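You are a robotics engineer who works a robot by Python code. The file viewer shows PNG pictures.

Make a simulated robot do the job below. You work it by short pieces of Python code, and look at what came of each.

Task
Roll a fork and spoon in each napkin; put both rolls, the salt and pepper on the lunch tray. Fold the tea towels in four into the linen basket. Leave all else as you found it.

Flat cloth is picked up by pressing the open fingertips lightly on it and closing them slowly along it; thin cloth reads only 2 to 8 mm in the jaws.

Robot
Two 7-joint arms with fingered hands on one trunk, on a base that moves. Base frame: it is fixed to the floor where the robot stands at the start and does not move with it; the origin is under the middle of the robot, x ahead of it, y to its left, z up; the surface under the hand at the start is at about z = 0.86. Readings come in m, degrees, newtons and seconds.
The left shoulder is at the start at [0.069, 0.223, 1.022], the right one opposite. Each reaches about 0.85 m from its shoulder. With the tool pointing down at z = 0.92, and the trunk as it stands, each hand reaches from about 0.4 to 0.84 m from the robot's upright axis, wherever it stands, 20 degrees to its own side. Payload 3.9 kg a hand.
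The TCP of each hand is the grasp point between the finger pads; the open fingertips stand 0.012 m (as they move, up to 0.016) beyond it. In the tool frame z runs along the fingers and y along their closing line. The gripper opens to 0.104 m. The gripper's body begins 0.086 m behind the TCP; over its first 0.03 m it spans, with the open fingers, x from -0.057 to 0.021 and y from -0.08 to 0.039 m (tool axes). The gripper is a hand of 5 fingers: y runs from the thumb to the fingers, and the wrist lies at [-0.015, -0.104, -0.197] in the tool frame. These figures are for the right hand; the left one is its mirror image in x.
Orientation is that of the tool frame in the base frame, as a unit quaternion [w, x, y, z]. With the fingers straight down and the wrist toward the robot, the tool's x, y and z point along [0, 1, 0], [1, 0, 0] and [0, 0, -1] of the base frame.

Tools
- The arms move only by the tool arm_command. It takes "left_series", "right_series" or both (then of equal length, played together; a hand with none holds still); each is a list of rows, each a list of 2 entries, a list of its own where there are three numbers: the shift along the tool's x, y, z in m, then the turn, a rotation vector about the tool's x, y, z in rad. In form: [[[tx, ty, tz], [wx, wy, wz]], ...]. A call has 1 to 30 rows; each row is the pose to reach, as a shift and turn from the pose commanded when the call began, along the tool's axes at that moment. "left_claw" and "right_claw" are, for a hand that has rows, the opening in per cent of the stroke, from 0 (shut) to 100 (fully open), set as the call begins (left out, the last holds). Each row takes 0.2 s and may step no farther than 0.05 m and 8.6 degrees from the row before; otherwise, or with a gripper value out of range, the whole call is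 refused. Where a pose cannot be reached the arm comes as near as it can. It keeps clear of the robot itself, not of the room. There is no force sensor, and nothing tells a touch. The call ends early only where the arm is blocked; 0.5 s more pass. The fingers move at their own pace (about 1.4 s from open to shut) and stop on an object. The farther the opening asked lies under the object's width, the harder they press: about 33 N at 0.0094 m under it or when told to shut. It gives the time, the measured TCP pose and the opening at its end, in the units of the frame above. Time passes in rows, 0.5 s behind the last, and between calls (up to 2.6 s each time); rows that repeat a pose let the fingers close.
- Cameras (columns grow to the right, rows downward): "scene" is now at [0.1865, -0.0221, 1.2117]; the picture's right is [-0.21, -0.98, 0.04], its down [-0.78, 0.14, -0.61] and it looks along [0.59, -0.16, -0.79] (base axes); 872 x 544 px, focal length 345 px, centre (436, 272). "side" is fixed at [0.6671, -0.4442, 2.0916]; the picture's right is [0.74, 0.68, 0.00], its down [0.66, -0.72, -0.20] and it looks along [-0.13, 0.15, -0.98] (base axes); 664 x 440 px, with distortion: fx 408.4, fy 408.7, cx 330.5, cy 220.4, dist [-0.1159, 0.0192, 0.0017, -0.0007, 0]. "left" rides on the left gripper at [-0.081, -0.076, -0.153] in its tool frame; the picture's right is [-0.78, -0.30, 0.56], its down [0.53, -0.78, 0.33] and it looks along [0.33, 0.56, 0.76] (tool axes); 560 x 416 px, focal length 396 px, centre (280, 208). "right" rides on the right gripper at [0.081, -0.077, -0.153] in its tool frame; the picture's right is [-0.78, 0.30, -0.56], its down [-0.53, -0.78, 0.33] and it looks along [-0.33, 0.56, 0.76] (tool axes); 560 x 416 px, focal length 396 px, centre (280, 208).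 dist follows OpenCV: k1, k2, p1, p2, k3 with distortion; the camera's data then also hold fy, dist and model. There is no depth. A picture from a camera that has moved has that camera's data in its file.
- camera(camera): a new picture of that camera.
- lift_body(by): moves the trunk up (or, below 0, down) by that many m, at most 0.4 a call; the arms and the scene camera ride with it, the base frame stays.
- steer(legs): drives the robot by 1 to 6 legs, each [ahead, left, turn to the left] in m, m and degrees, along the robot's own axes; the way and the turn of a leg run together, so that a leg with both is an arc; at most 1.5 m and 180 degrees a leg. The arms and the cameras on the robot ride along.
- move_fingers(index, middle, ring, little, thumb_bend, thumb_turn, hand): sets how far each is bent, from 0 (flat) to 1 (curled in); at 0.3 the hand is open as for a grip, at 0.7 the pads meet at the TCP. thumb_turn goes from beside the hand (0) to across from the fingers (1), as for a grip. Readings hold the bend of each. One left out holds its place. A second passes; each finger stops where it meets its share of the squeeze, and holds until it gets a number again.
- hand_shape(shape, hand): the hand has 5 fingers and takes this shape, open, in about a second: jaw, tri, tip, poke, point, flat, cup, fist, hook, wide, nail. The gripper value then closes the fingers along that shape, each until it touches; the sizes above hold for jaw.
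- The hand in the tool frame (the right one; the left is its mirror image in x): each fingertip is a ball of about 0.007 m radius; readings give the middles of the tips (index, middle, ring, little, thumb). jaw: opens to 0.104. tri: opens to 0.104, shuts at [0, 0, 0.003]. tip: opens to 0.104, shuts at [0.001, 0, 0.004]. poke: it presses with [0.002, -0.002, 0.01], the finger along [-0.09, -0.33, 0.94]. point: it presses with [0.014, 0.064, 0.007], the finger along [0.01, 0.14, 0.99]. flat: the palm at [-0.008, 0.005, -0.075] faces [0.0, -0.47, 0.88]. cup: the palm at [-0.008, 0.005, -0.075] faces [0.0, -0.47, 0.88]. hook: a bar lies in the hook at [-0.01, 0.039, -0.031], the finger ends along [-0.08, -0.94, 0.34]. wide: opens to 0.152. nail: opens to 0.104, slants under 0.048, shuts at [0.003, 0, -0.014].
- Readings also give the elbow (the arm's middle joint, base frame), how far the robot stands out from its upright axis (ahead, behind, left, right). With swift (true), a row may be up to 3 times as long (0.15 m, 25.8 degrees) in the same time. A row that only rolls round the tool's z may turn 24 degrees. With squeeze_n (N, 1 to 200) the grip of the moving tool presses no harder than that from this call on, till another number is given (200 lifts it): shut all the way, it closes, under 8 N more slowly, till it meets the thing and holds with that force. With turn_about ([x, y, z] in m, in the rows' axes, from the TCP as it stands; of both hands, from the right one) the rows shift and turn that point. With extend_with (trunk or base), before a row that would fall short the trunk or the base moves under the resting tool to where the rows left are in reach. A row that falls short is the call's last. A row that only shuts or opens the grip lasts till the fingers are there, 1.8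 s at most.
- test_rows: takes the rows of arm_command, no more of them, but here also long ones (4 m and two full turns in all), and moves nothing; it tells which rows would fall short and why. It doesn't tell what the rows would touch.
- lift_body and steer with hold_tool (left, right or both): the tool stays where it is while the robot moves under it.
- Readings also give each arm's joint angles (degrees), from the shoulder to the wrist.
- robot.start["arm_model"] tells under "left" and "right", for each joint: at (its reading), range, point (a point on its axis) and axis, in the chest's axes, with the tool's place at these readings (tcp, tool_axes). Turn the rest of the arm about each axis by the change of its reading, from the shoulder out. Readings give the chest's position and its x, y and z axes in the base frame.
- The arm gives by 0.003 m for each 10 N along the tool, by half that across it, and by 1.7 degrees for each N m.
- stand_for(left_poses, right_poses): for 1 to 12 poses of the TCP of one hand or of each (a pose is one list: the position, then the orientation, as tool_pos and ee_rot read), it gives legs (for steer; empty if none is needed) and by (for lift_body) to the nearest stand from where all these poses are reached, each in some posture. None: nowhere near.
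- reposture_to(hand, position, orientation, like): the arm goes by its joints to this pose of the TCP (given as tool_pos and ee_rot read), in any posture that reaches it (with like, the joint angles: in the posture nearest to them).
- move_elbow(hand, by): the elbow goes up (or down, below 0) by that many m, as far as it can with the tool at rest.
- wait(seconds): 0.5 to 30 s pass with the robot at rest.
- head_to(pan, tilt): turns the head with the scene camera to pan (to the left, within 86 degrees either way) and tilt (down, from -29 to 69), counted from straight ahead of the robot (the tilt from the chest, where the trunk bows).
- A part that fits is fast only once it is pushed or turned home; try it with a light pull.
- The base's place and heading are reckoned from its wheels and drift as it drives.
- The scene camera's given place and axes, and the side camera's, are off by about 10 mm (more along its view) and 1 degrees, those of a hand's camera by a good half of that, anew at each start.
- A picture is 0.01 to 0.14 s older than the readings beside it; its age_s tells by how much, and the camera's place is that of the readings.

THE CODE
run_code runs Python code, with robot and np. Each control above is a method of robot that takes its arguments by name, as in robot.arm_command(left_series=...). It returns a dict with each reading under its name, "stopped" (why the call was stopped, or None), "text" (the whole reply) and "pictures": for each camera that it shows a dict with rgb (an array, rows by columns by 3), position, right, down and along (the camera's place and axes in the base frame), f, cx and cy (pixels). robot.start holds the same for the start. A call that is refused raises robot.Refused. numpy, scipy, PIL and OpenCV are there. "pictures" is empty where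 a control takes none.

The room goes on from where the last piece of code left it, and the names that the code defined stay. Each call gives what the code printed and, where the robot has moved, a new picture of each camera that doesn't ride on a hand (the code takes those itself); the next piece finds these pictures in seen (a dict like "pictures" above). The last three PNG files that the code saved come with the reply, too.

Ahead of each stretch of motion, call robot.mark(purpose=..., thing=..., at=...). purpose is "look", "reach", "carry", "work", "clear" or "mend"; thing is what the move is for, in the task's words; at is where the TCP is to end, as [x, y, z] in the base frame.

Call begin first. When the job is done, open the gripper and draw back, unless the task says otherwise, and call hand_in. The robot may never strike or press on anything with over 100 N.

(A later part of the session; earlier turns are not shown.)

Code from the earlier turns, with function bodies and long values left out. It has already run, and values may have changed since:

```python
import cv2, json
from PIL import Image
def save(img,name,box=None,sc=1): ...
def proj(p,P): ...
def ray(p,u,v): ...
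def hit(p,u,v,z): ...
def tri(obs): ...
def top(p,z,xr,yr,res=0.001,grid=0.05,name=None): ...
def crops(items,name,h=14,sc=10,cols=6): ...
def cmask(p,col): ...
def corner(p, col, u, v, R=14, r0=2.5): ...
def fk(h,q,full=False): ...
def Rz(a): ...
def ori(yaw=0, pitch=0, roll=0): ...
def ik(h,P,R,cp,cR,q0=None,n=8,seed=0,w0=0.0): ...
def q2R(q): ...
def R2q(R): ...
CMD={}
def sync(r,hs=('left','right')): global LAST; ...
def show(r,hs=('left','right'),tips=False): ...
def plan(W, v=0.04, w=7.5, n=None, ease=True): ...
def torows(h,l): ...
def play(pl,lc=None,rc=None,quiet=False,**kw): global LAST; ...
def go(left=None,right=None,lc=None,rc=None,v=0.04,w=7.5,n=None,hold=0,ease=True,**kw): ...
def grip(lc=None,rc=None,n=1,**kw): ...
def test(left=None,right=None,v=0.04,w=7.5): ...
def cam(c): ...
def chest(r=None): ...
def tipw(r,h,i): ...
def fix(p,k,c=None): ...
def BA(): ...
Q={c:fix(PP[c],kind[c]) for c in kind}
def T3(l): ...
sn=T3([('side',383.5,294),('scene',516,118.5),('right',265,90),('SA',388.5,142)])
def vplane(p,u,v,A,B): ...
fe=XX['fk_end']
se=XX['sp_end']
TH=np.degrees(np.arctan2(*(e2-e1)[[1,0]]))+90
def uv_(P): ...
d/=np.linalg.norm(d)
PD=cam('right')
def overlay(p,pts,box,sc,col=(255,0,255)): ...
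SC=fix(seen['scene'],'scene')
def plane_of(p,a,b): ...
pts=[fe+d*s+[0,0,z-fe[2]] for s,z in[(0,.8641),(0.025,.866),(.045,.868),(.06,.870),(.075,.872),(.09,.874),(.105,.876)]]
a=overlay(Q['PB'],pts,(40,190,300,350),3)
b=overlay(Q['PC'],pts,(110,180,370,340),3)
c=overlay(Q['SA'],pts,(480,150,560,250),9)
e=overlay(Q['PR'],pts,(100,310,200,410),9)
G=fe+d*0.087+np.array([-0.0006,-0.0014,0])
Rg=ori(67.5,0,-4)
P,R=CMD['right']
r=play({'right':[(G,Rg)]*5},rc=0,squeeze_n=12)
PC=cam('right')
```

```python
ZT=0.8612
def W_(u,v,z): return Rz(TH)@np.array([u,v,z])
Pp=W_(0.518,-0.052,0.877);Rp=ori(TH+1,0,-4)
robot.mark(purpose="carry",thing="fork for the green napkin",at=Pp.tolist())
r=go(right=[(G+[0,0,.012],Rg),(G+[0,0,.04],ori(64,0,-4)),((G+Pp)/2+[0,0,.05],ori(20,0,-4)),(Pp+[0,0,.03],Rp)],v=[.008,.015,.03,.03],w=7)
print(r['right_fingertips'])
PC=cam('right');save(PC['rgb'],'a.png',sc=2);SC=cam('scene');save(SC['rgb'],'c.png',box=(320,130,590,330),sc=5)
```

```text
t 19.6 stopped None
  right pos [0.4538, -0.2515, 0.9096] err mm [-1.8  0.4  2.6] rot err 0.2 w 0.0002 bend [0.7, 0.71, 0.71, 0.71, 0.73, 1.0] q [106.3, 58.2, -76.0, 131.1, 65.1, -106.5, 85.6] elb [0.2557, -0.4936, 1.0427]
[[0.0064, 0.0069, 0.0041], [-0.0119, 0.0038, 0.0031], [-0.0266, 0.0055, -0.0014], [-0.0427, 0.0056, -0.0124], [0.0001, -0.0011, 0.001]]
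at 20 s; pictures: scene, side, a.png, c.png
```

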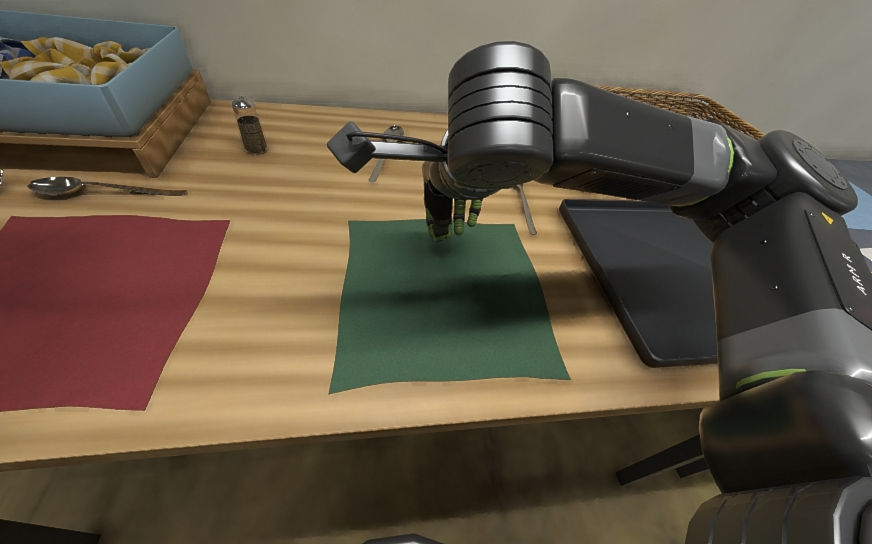

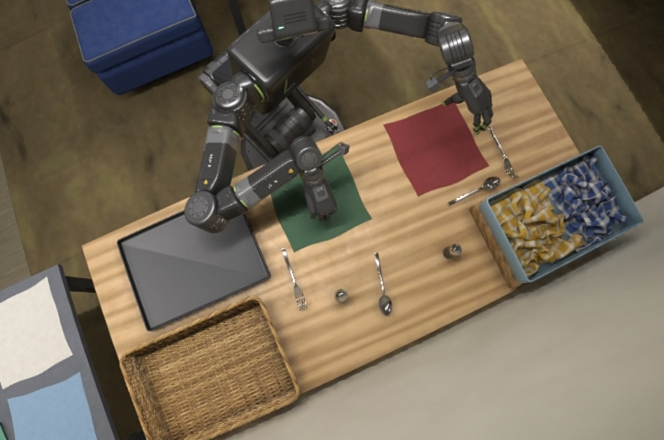

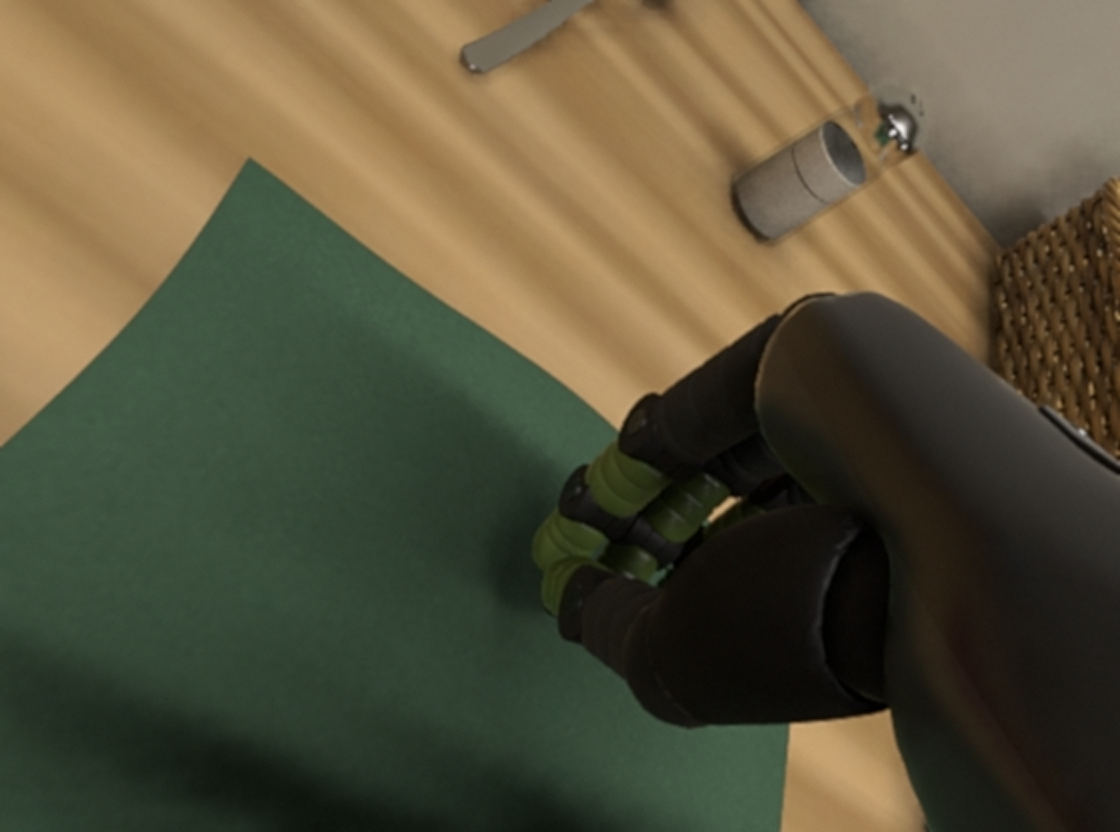

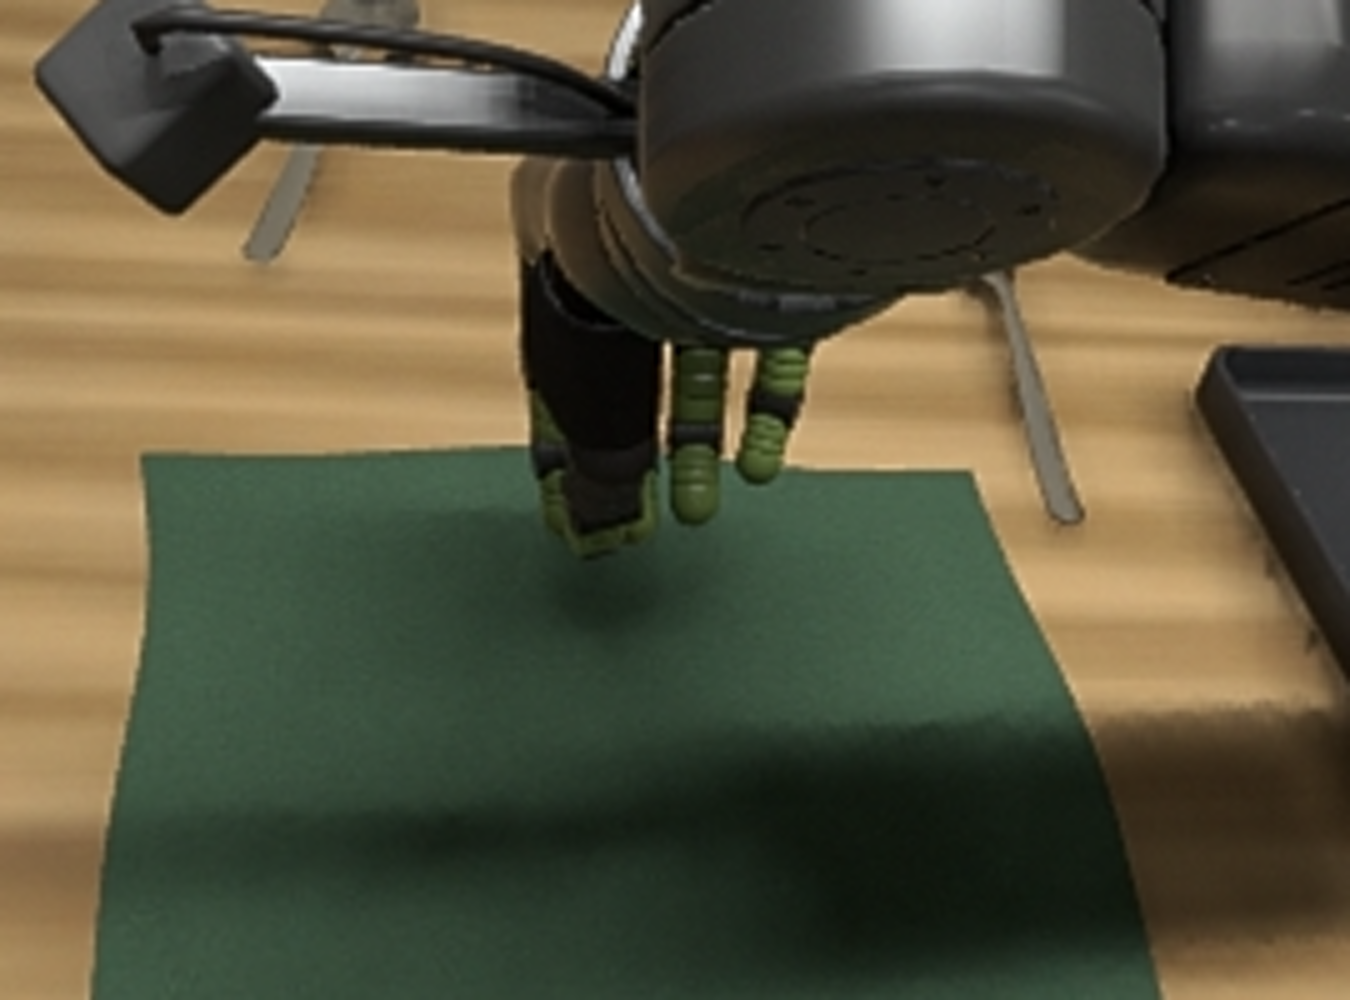

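```python
SCq=fix(SC,'scene');SDq=fix(seen['side'],'side')
fe2=hit(SCq,533,234.5,0.8645);ft2=hit(SDq,304.5,309.5,0.881);print(fe2,hit(SDq,283.5,248.5,0.8645),ft2)
crops([(SCq,533,234.5),(SDq,304.5,309.5),(SDq,283.5,248.5)],'b.png',cols=3)
d=(ft2-fe2)*[1,1,0];d/=np.linalg.norm(d);ang=np.degrees(np.arctan2(d[1],d[0]));print(ang)
G=fe2+d*0.096;G[2]=0.90;Rg=ori(ang+90,0,0)
robot.mark(purpose="mend",thing="fork for the green napkin",at=[G[0],G[1],0.866])
r=robot.hand_shape(shape='nail',hand='right');print(r['right_fingertips'],r['right_width'])
r=go(right=[((G+CMD['right'][0])/2+[0,0,.025],ori(25)),(G,Rg)],rc=20,v=0.04,w=7.8)
print(r['right_fingertips'])
PC=cam('right');save(PC['rgb'],'a.png',sc=2);SC=cam('scene');save(SC['rgb'],'c.png',box=(470,130,590,250),sc=8)
```

```text
[ 0.43679413 -0.42181898  0.8645    ] [ 0.43940002 -0.42307161  0.8645    ] [ 0.61061564 -0.51119049  0.881     ]
-27.21026911078615
[[0.0005, 0.0538, 0.0037], [-0.0092, -0.0027, -0.0458], [-0.0253, -0.0083, -0.0507], [-0.0359, -0.0089, -0.0584], [-0.0013, -0.0577, 0.0017]] 0.0963
t 23.4 stopped None
  right pos [0.5204, -0.4645, 0.9008] err mm [-1.8  1.2  0.8] rot err 0.5 w 0.0212 bend [0.72, 0.93, 0.95, 0.96, 0.5, 1.0] q [100.1, 71.0, -71.2, 68.5, 116.8, -88.8, -61.9] elb [0.1955, -0.5263, 1.0237]
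[[0.0023, 0.0181, -0.0132], [-0.0094, -0.0044, -0.0468], [-0.0249, -0.0074, -0.0557], [-0.0373, -0.0079, -0.062], [0.0015, -0.0182, -0.0152]]
at 23 s; pictures: scene, side, b.png, a.png, c.png
```

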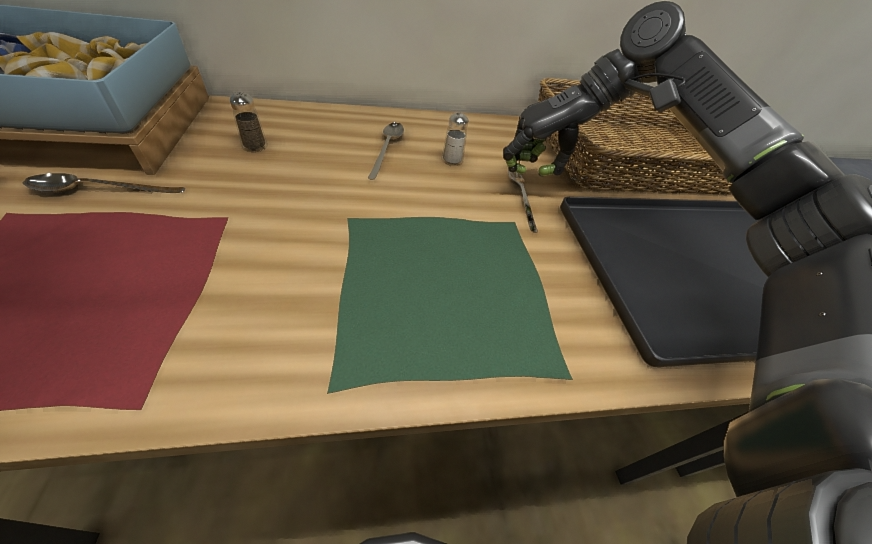

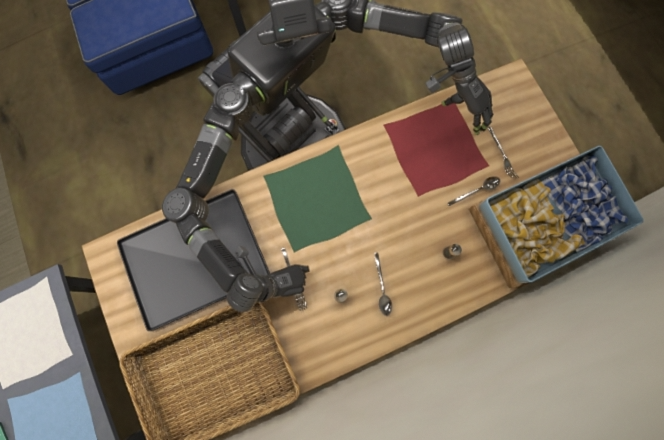

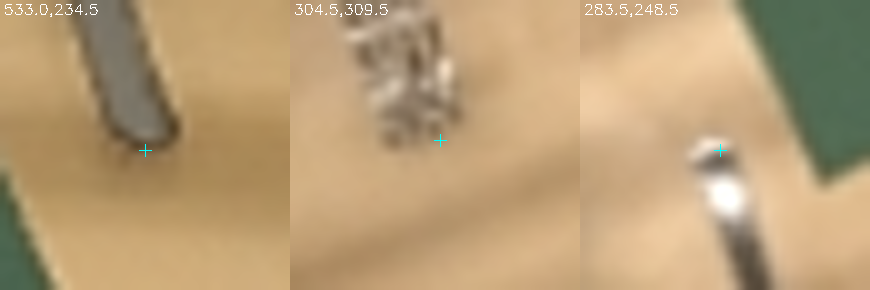

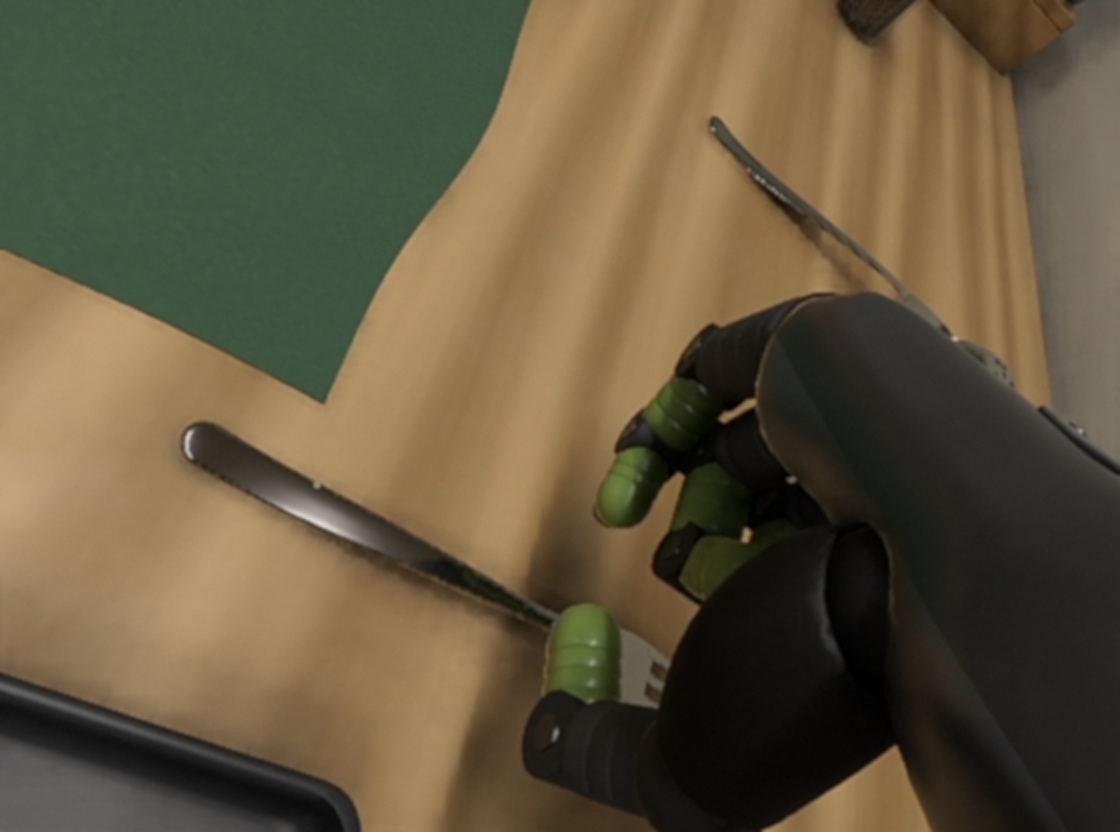

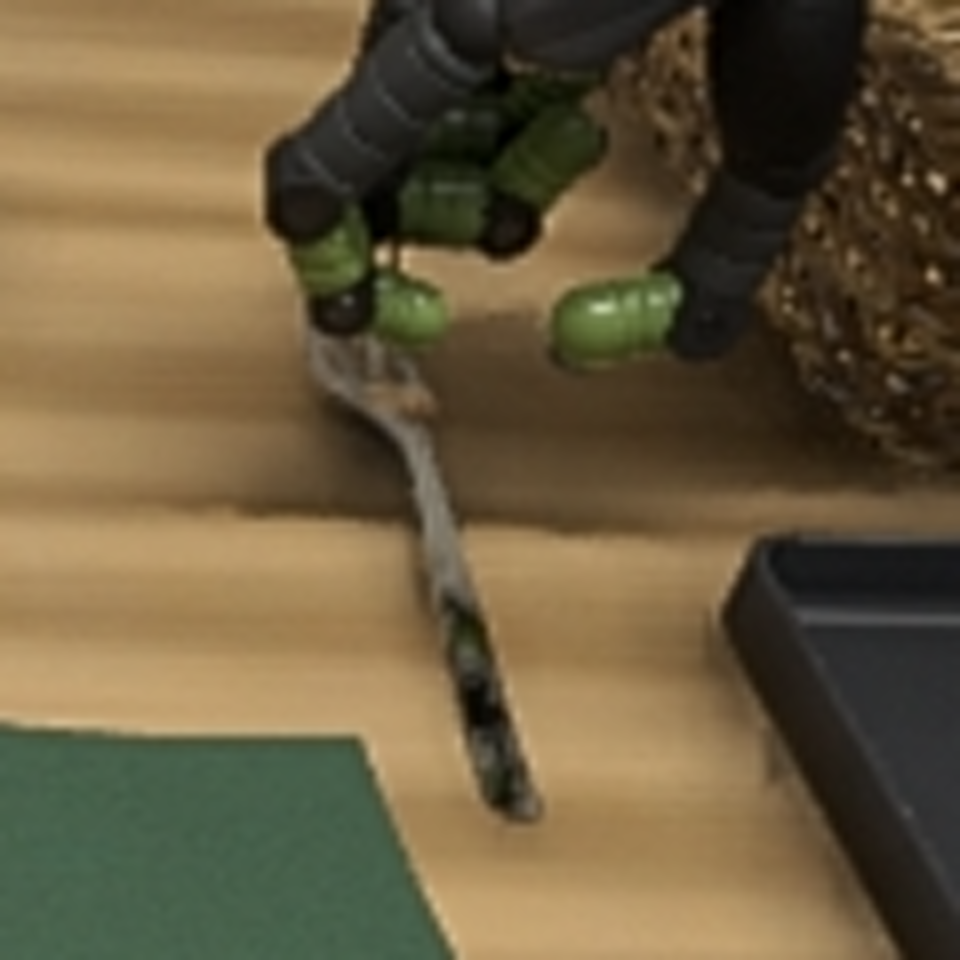

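```python
Q['PC']=fix(PC,'right');Q['SC']=fix(SC,'scene');RC=r
def vview(p,A,B,name=None,sr=(-0.01,0.2),zr=(0.85,0.90),res=0.00015):
    t=(B-A)*[1,1,0];t/=np.linalg.norm(t)
    ss=np.arange(*sr,res);zs=np.arange(zr[1],zr[0],-res);Z,Sg=np.meshgrid(zs,ss,indexing='ij')
    P=np.stack([A[0]+t[0]*Sg,A[1]+t[1]*Sg,Z],-1);uv=proj(p,P).astype(np.float32)
    im=cv2.remap(p['rgb'],uv[...,0],uv[...,1],cv2.INTER_CUBIC)
    for z in(ZT,ZT+.007,ZT+.014): cv2.line(im,(0,int((zr[1]-z)/res)),(im.shape[1],int((zr[1]-z)/res)),(0,255,255),1)
    for s in np.arange(0,sr[1],0.02): cv2.putText(im,'|%d'%round(s*1000),(int((s-sr[0])/res)-3,im.shape[0]-8),0,0.6,(255,255,255),1)
    return im
fe2=T3([('PC',91,220),('SC',535,232)]);
fLe=hit(Q['scene'],105,192.5,0.8645);fLt=T3([('scene',194,112.5),('left',265.5,173),('side',513,177.5)])
sLe=T3([('scene',328,149),('left',477,136),('side',448.5,205)]);sLt=T3([('scene',214.5,129),('left',300.5,181),('side',500,180.5)])
print(fLe,hit(Q['left'],258.5,335,0.8645))
Image.fromarray(np.vstack([vview(Q['PC'],se,sn),vview(Q['scene'],sLe,sLt),vview(Q['scene'],fLe,fLt),vview(Q['PC'],fe2,hit(SDq,303,309.5,0.881))])).save('a.png')
```

```text
[ 0.4375 -0.4251  0.8636] [[0.4, -0.1], [0.1, 0.1]]
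[0.8199 0.2251 0.8868] [[0.0, -0.3], [2.3, 0.1], [0.7, -0.5]]
[0.7225 0.0197 0.8627] [[-0.8, 0.3], [-0.9, -1.5], [-0.6, 0.1]]
[0.7959 0.1968 0.8681] [[1.0, 0.5], [0.2, -0.5], [0.3, -0.5]]
[0.65631771 0.31862316 0.8645    ] [0.65660165 0.31532865 0.8645    ]
at 23 s; pictures: a.png
```

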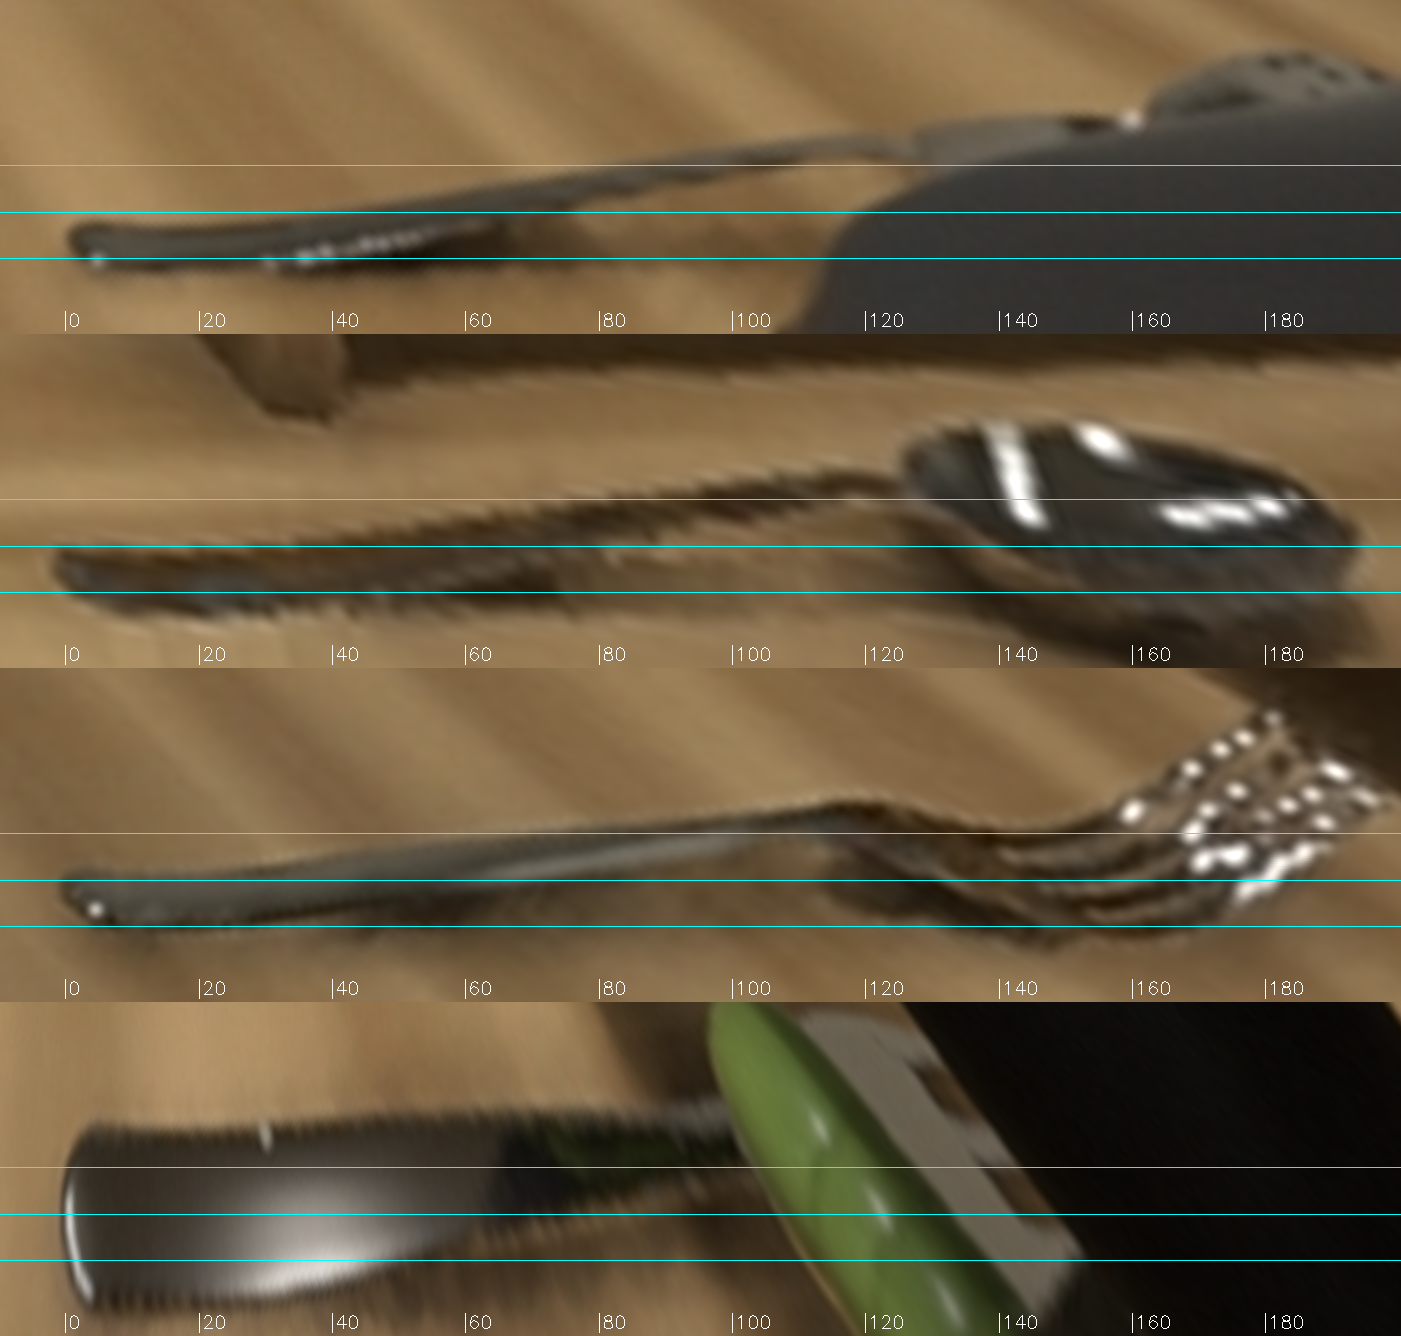

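```python
Pm=hit(Q['PC'],262,304.5,ZT+0.0135);print(Pm,np.linalg.norm(Pm-fe2))
ft2=hit(SDq,303,309.5,0.884)
d=(ft2-fe2)*[1,1,0];d/=np.linalg.norm(d);ang=np.degrees(np.arctan2(d[1],d[0]));print(ang,fe2+d*np.linalg.norm(Pm-fe2))
d=(Pm-fe2)*[1,1,0];d/=np.linalg.norm(d);ang=np.degrees(np.arctan2(d[1],d[0]));print(ang)
Rg=ori(ang+90,0,0);G=fe2+d*0.094-Rg@[0.002,0,0];G[2]=ZT+0.0005
r=go(right=[(G+[0,0,.015],Rg),(G,Rg)],v=0.015)
print([tipw(r,'right',i).round(4) for i in (0,4)])
PC=cam('right');save(PC['rgb'],'a.png',box=(100,150,400,400),sc=4);SC=cam('scene');save(SC['rgb'],'c.png',box=(470,130,590,250),sc=8)
```

```text
[ 0.52112211 -0.46759224  0.8747    ] 0.09447959769216398
-27.597250577745907 [ 0.52121005 -0.4688421   0.86362913]
-26.945731192658744
t 24.8 stopped None
  right pos [0.5241, -0.469, 0.8621] err mm [ 1.  -0.4  0.4] rot err 0.2 w 0.0212 bend [0.72, 0.93, 0.95, 0.96, 0.5, 1.0] q [94.9, 71.8, -71.5, 68.8, 117.5, -84.5, -65.7] elb [0.1907, -0.5268, 1.0115]
[array([ 0.5302, -0.4518,  0.8753]), array([ 0.5145, -0.4846,  0.8773])]
at 25 s; pictures: scene, side, a.png, c.png
```

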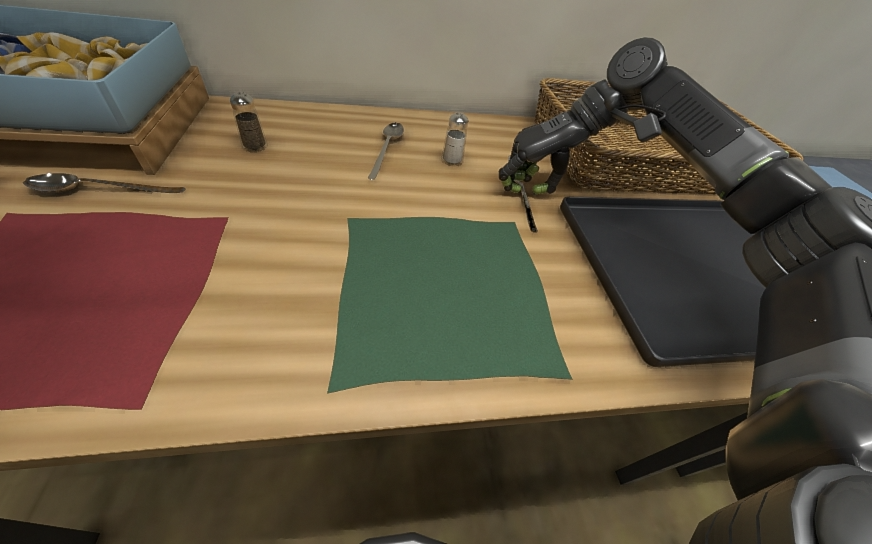

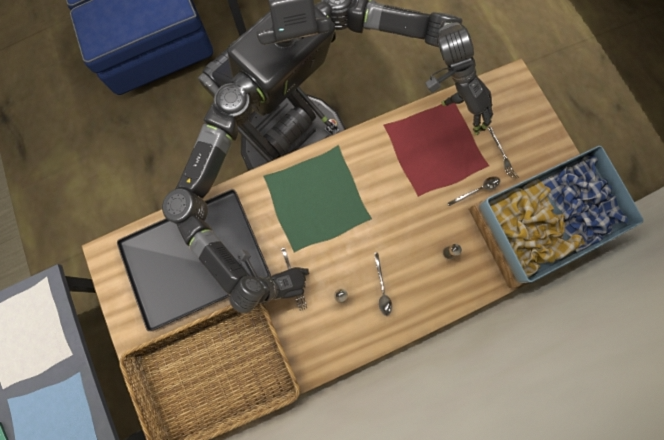

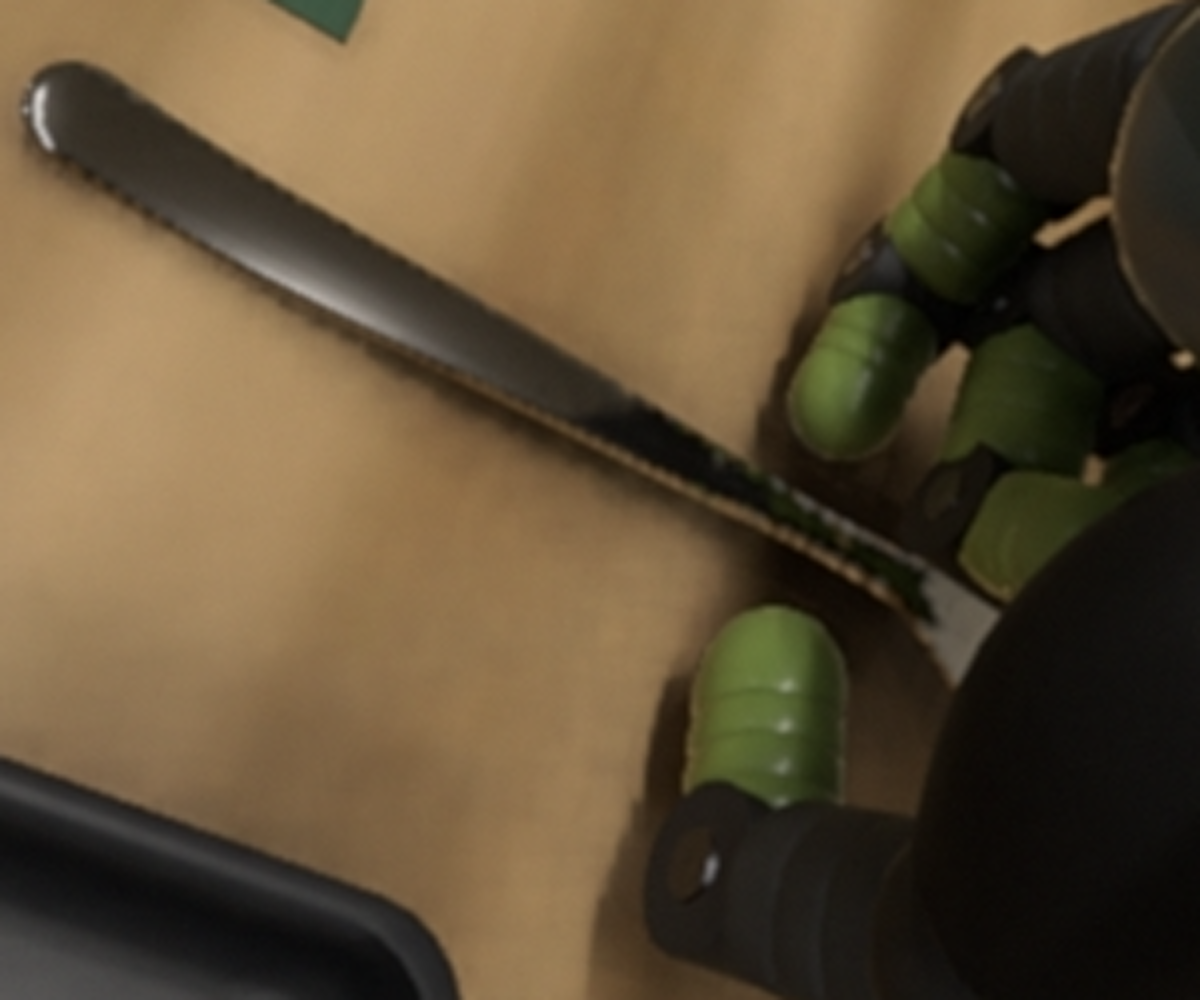

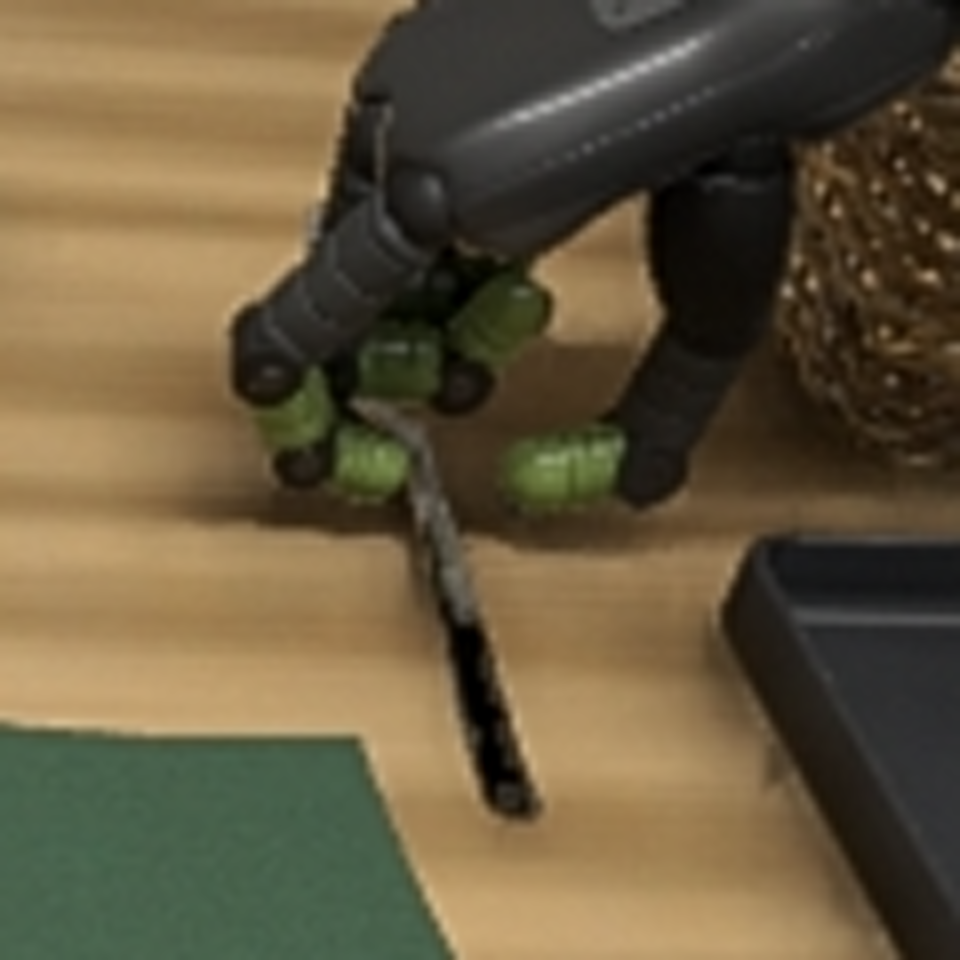

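```python
Q['PC']=fix(PC,'right');Q['SC']=fix(SC,'scene')
for c,l in(('PC',[(311.5,250),(292,319.5)]),('SC',[(516.8,187.8),(537,188.8)])):
    print(c,[(proj(Q[c],tipw(r,'right',i))-uv).round(1) for i,uv in zip((0,4),l)])
def line2(pa,a,pb,b):
    o1,n1=plane_of(pa,*a);o2,n2=plane_of(pb,*b);dd=np.cross(n1,n2);dd/=np.linalg.norm(dd);return o1,n1,o2,n2,dd
mid=(tipw(r,'right',0)+tipw(r,'right',4))/2
offs={c:np.mean([proj(Q[c],tipw(r,'right',i))-uv for i,uv in zip((0,4),l)],0) for c,l in(('PC',[(311.5,250),(292,319.5)]),('SC',[(516.8,187.8),(537,188.8)]))}
for k in(0,1):
    o1,n1,o2,n2,dd=line2(Q['PC'],np.array([(274.6,269.1),(319.6,293.4)])+k*offs['PC'],Q['SC'],np.array([(522.7,190.2),(526.7,205.2)])+k*offs['SC'])
    X=np.linalg.solve([n1,n2,d],[n1@o1,n2@o2,d@mid]);print(X.round(4),(Rg.T@(X-mid)*1000).round(1),dd.round(2))
```

```text
PC [array([ 2. , -2.6]), array([ 5.4, -2.2])]
SC [array([-3.1,  1. ]), array([-2.7,  0.2])]
[ 0.5224 -0.4681  0.8711] [-0.   0.1  5.2] [ 0.89 -0.45  0.11]
[ 0.5241 -0.4648  0.8677] [-0.   3.9  8.6] [ 0.89 -0.45  0.11]
at 25 s; pictures: none, as the robot has not moved
```

```python
G=G+Rg@[0,0.002,0.004]
r=play({'right':[(G,Rg)]},quiet=True)
r=grip(rc=0,squeeze_n=5);print(r['right_fingertips'])
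PC=cam('right');save(PC['rgb'],'a.png',box=(100,150,400,400),sc=4)
robot.mark(purpose="carry",thing="fork for the green napkin",at=Pp.tolist())
r=play({'right':[(G+[0,0,z],Rg) for z in(.006,.014,.022,.030)]});print(r['right_fingertips'])
PD=cam('right');save(PD['rgb'],'b.png',box=(100,150,400,400),sc=4);SC=cam('scene');save(SC['rgb'],'c.png',box=(470,130,590,250),sc=8)
```

```text
t 27.2 stopped None
  right pos [0.5229, -0.467, 0.8596] err mm [-1.1 -0.2  1.9] rot err 0.2 w 0.0032 bend [0.76, 0.96, 0.98, 0.99, 1.0, 1.0] q [94.5, 71.8, -71.5, 69.3, 117.5, -83.9, -65.5] elb [0.1891, -0.5261, 1.01]
[[0.0036, 0.0058, -0.0135], [-0.0095, -0.0047, -0.0524], [-0.0244, -0.0069, -0.0592], [-0.0365, -0.0082, -0.0653], [0.0022, -0.0122, -0.0159]]
t 28.3 stopped None
  right pos [0.5245, -0.467, 0.8884] err mm [ 0.5 -0.2  0.7] rot err 0.1 w 0.0021 bend [0.76, 1.0, 1.0, 1.0, 0.5, 1.0] q [97.6, 70.8, -69.9, 68.2, 116.3, -87.9, -63.3] elb [0.1949, -0.5263, 1.0145]
[[0.0042, 0.0058, -0.0138], [-0.009, -0.0033, -0.057], [-0.0246, -0.0051, -0.0642], [-0.0372, -0.0059, -0.0693], [0.0024, -0.011, -0.016]]
at 28 s; pictures: scene, side, a.png, b.png, c.png
```

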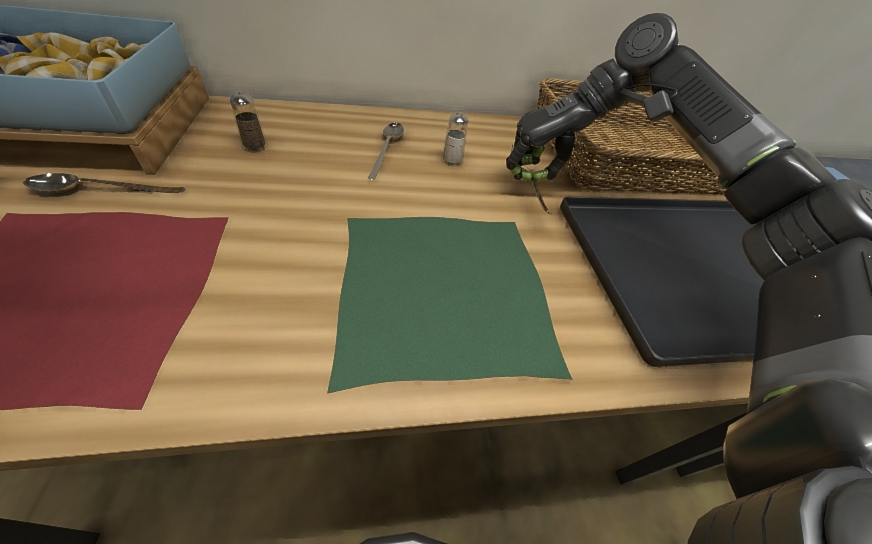

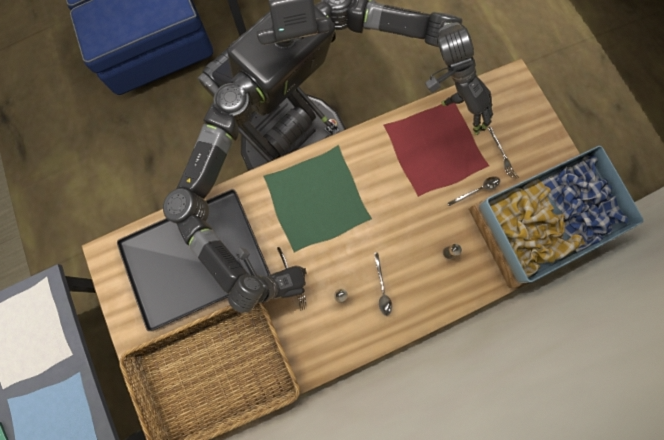

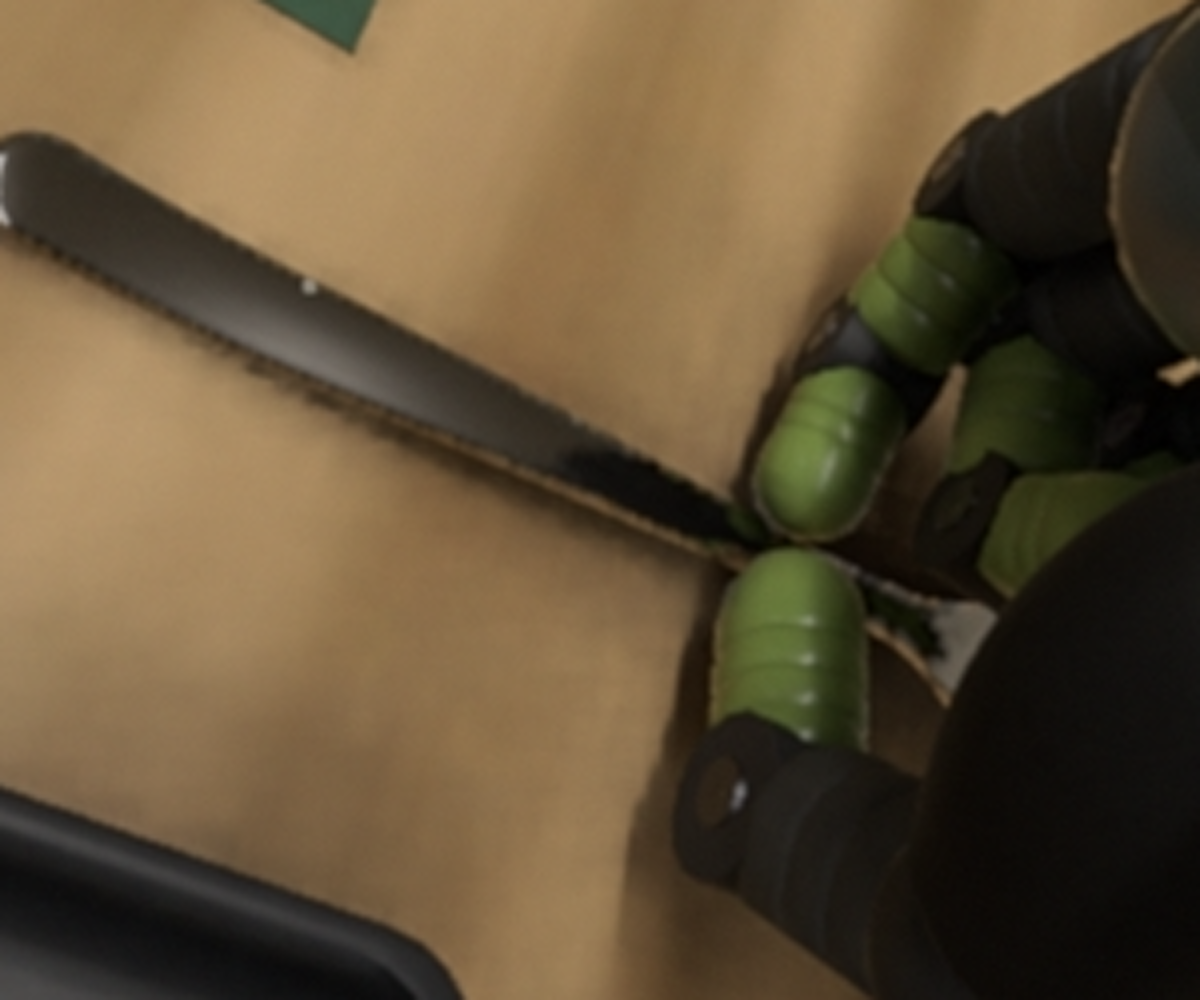

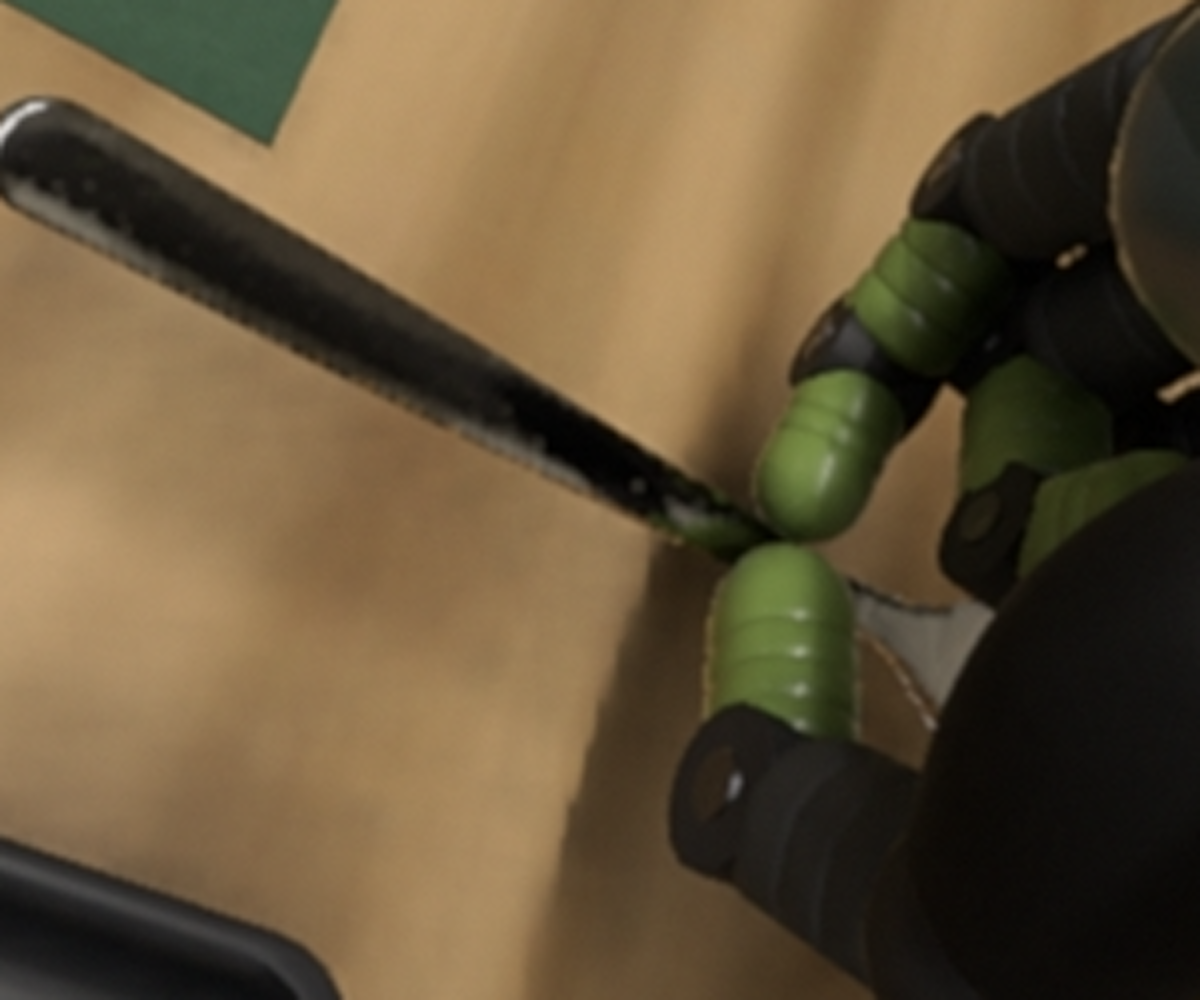

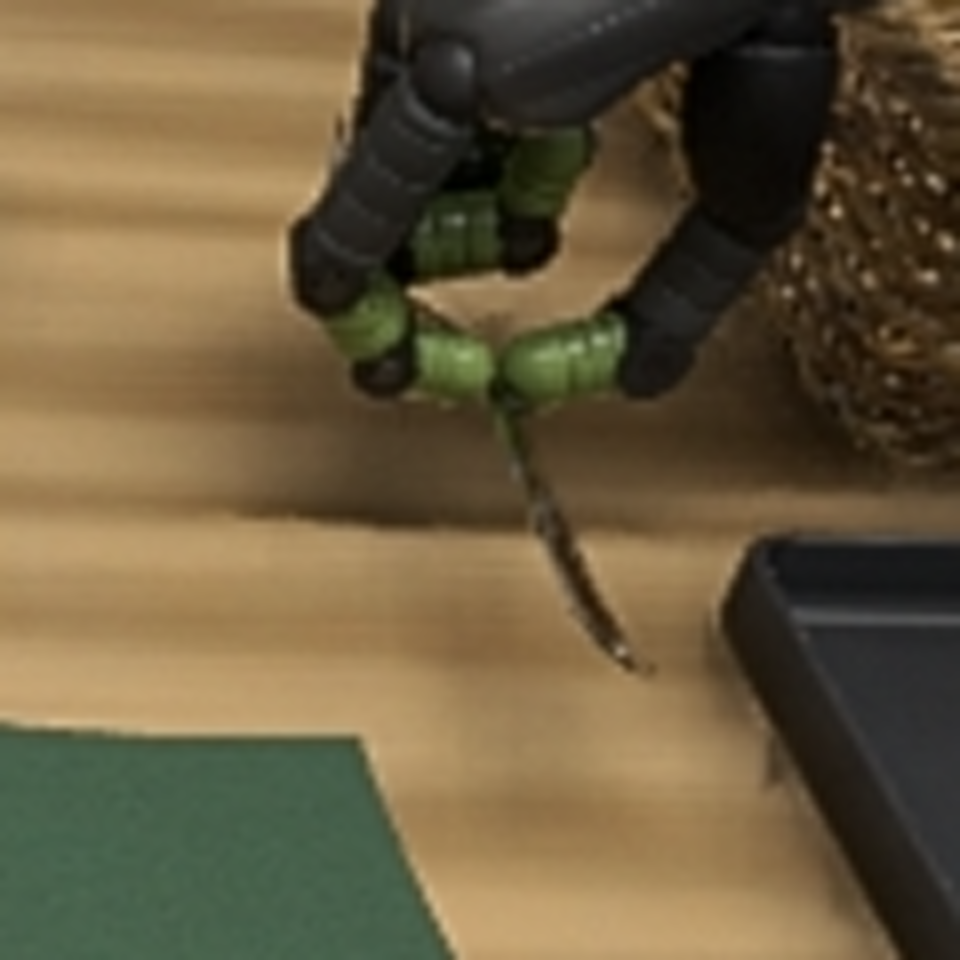

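```python
Q['PD']=fix(PD,'right');Q['SC']=fix(SC,'scene')
a=T3([('PD',99,184),('SC',550,214)]);b=tipw(r,'right',0)/2+tipw(r,'right',4)/2
ang=np.degrees(np.arctan2(*(b-a)[[1,0]]));print(ang,np.linalg.norm(b-a))
yaw0=np.degrees(np.arctan2(Rg[1,1],Rg[0,1]));dy=(TH-90)-ang;print(yaw0,dy)
Rp=ori(yaw0+dy);Pp=W_(0.520,-0.061,0.8655)
robot.mark(purpose="carry",thing="fork for the green napkin",at=Pp.tolist())
P=CMD['right'][0]
r=go(right=[((P+Pp)/2+[0,0,.015],ori(yaw0+dy/2)),(Pp+[0,0,.018],Rp)],v=.025,w=6.5)
print(r['right_fingertips'])
PC=cam('right');save(PC['rgb'],'a.png',sc=2);SC=cam('scene');save(SC['rgb'],'c.png',box=(320,130,590,330),sc=5)
```

```text
[ 0.4325 -0.4325  0.9019] [[-2.5, 0.7], [-0.4, -0.4]]
-21.901137094511153 0.09474734618903691
63.054268807341266 -91.30071380702755
t 31.9 stopped None
  right pos [0.4553, -0.2612, 0.8862] err mm [ 1.4 -0.3  2.7] rot err 0.2 w 0.0 bend [0.76, 1.0, 1.0, 1.0, 0.5, 1.0] q [102.3, 61.2, -76.4, 132.8, 61.8, -104.4, 92.3] elb [0.2413, -0.5024, 1.0288]
[[0.0036, 0.005, -0.0135], [-0.009, -0.0033, -0.057], [-0.0246, -0.0051, -0.0642], [-0.0372, -0.0059, -0.0693], [0.0024, -0.011, -0.016]]
at 32 s; pictures: scene, side, a.png, c.png
```

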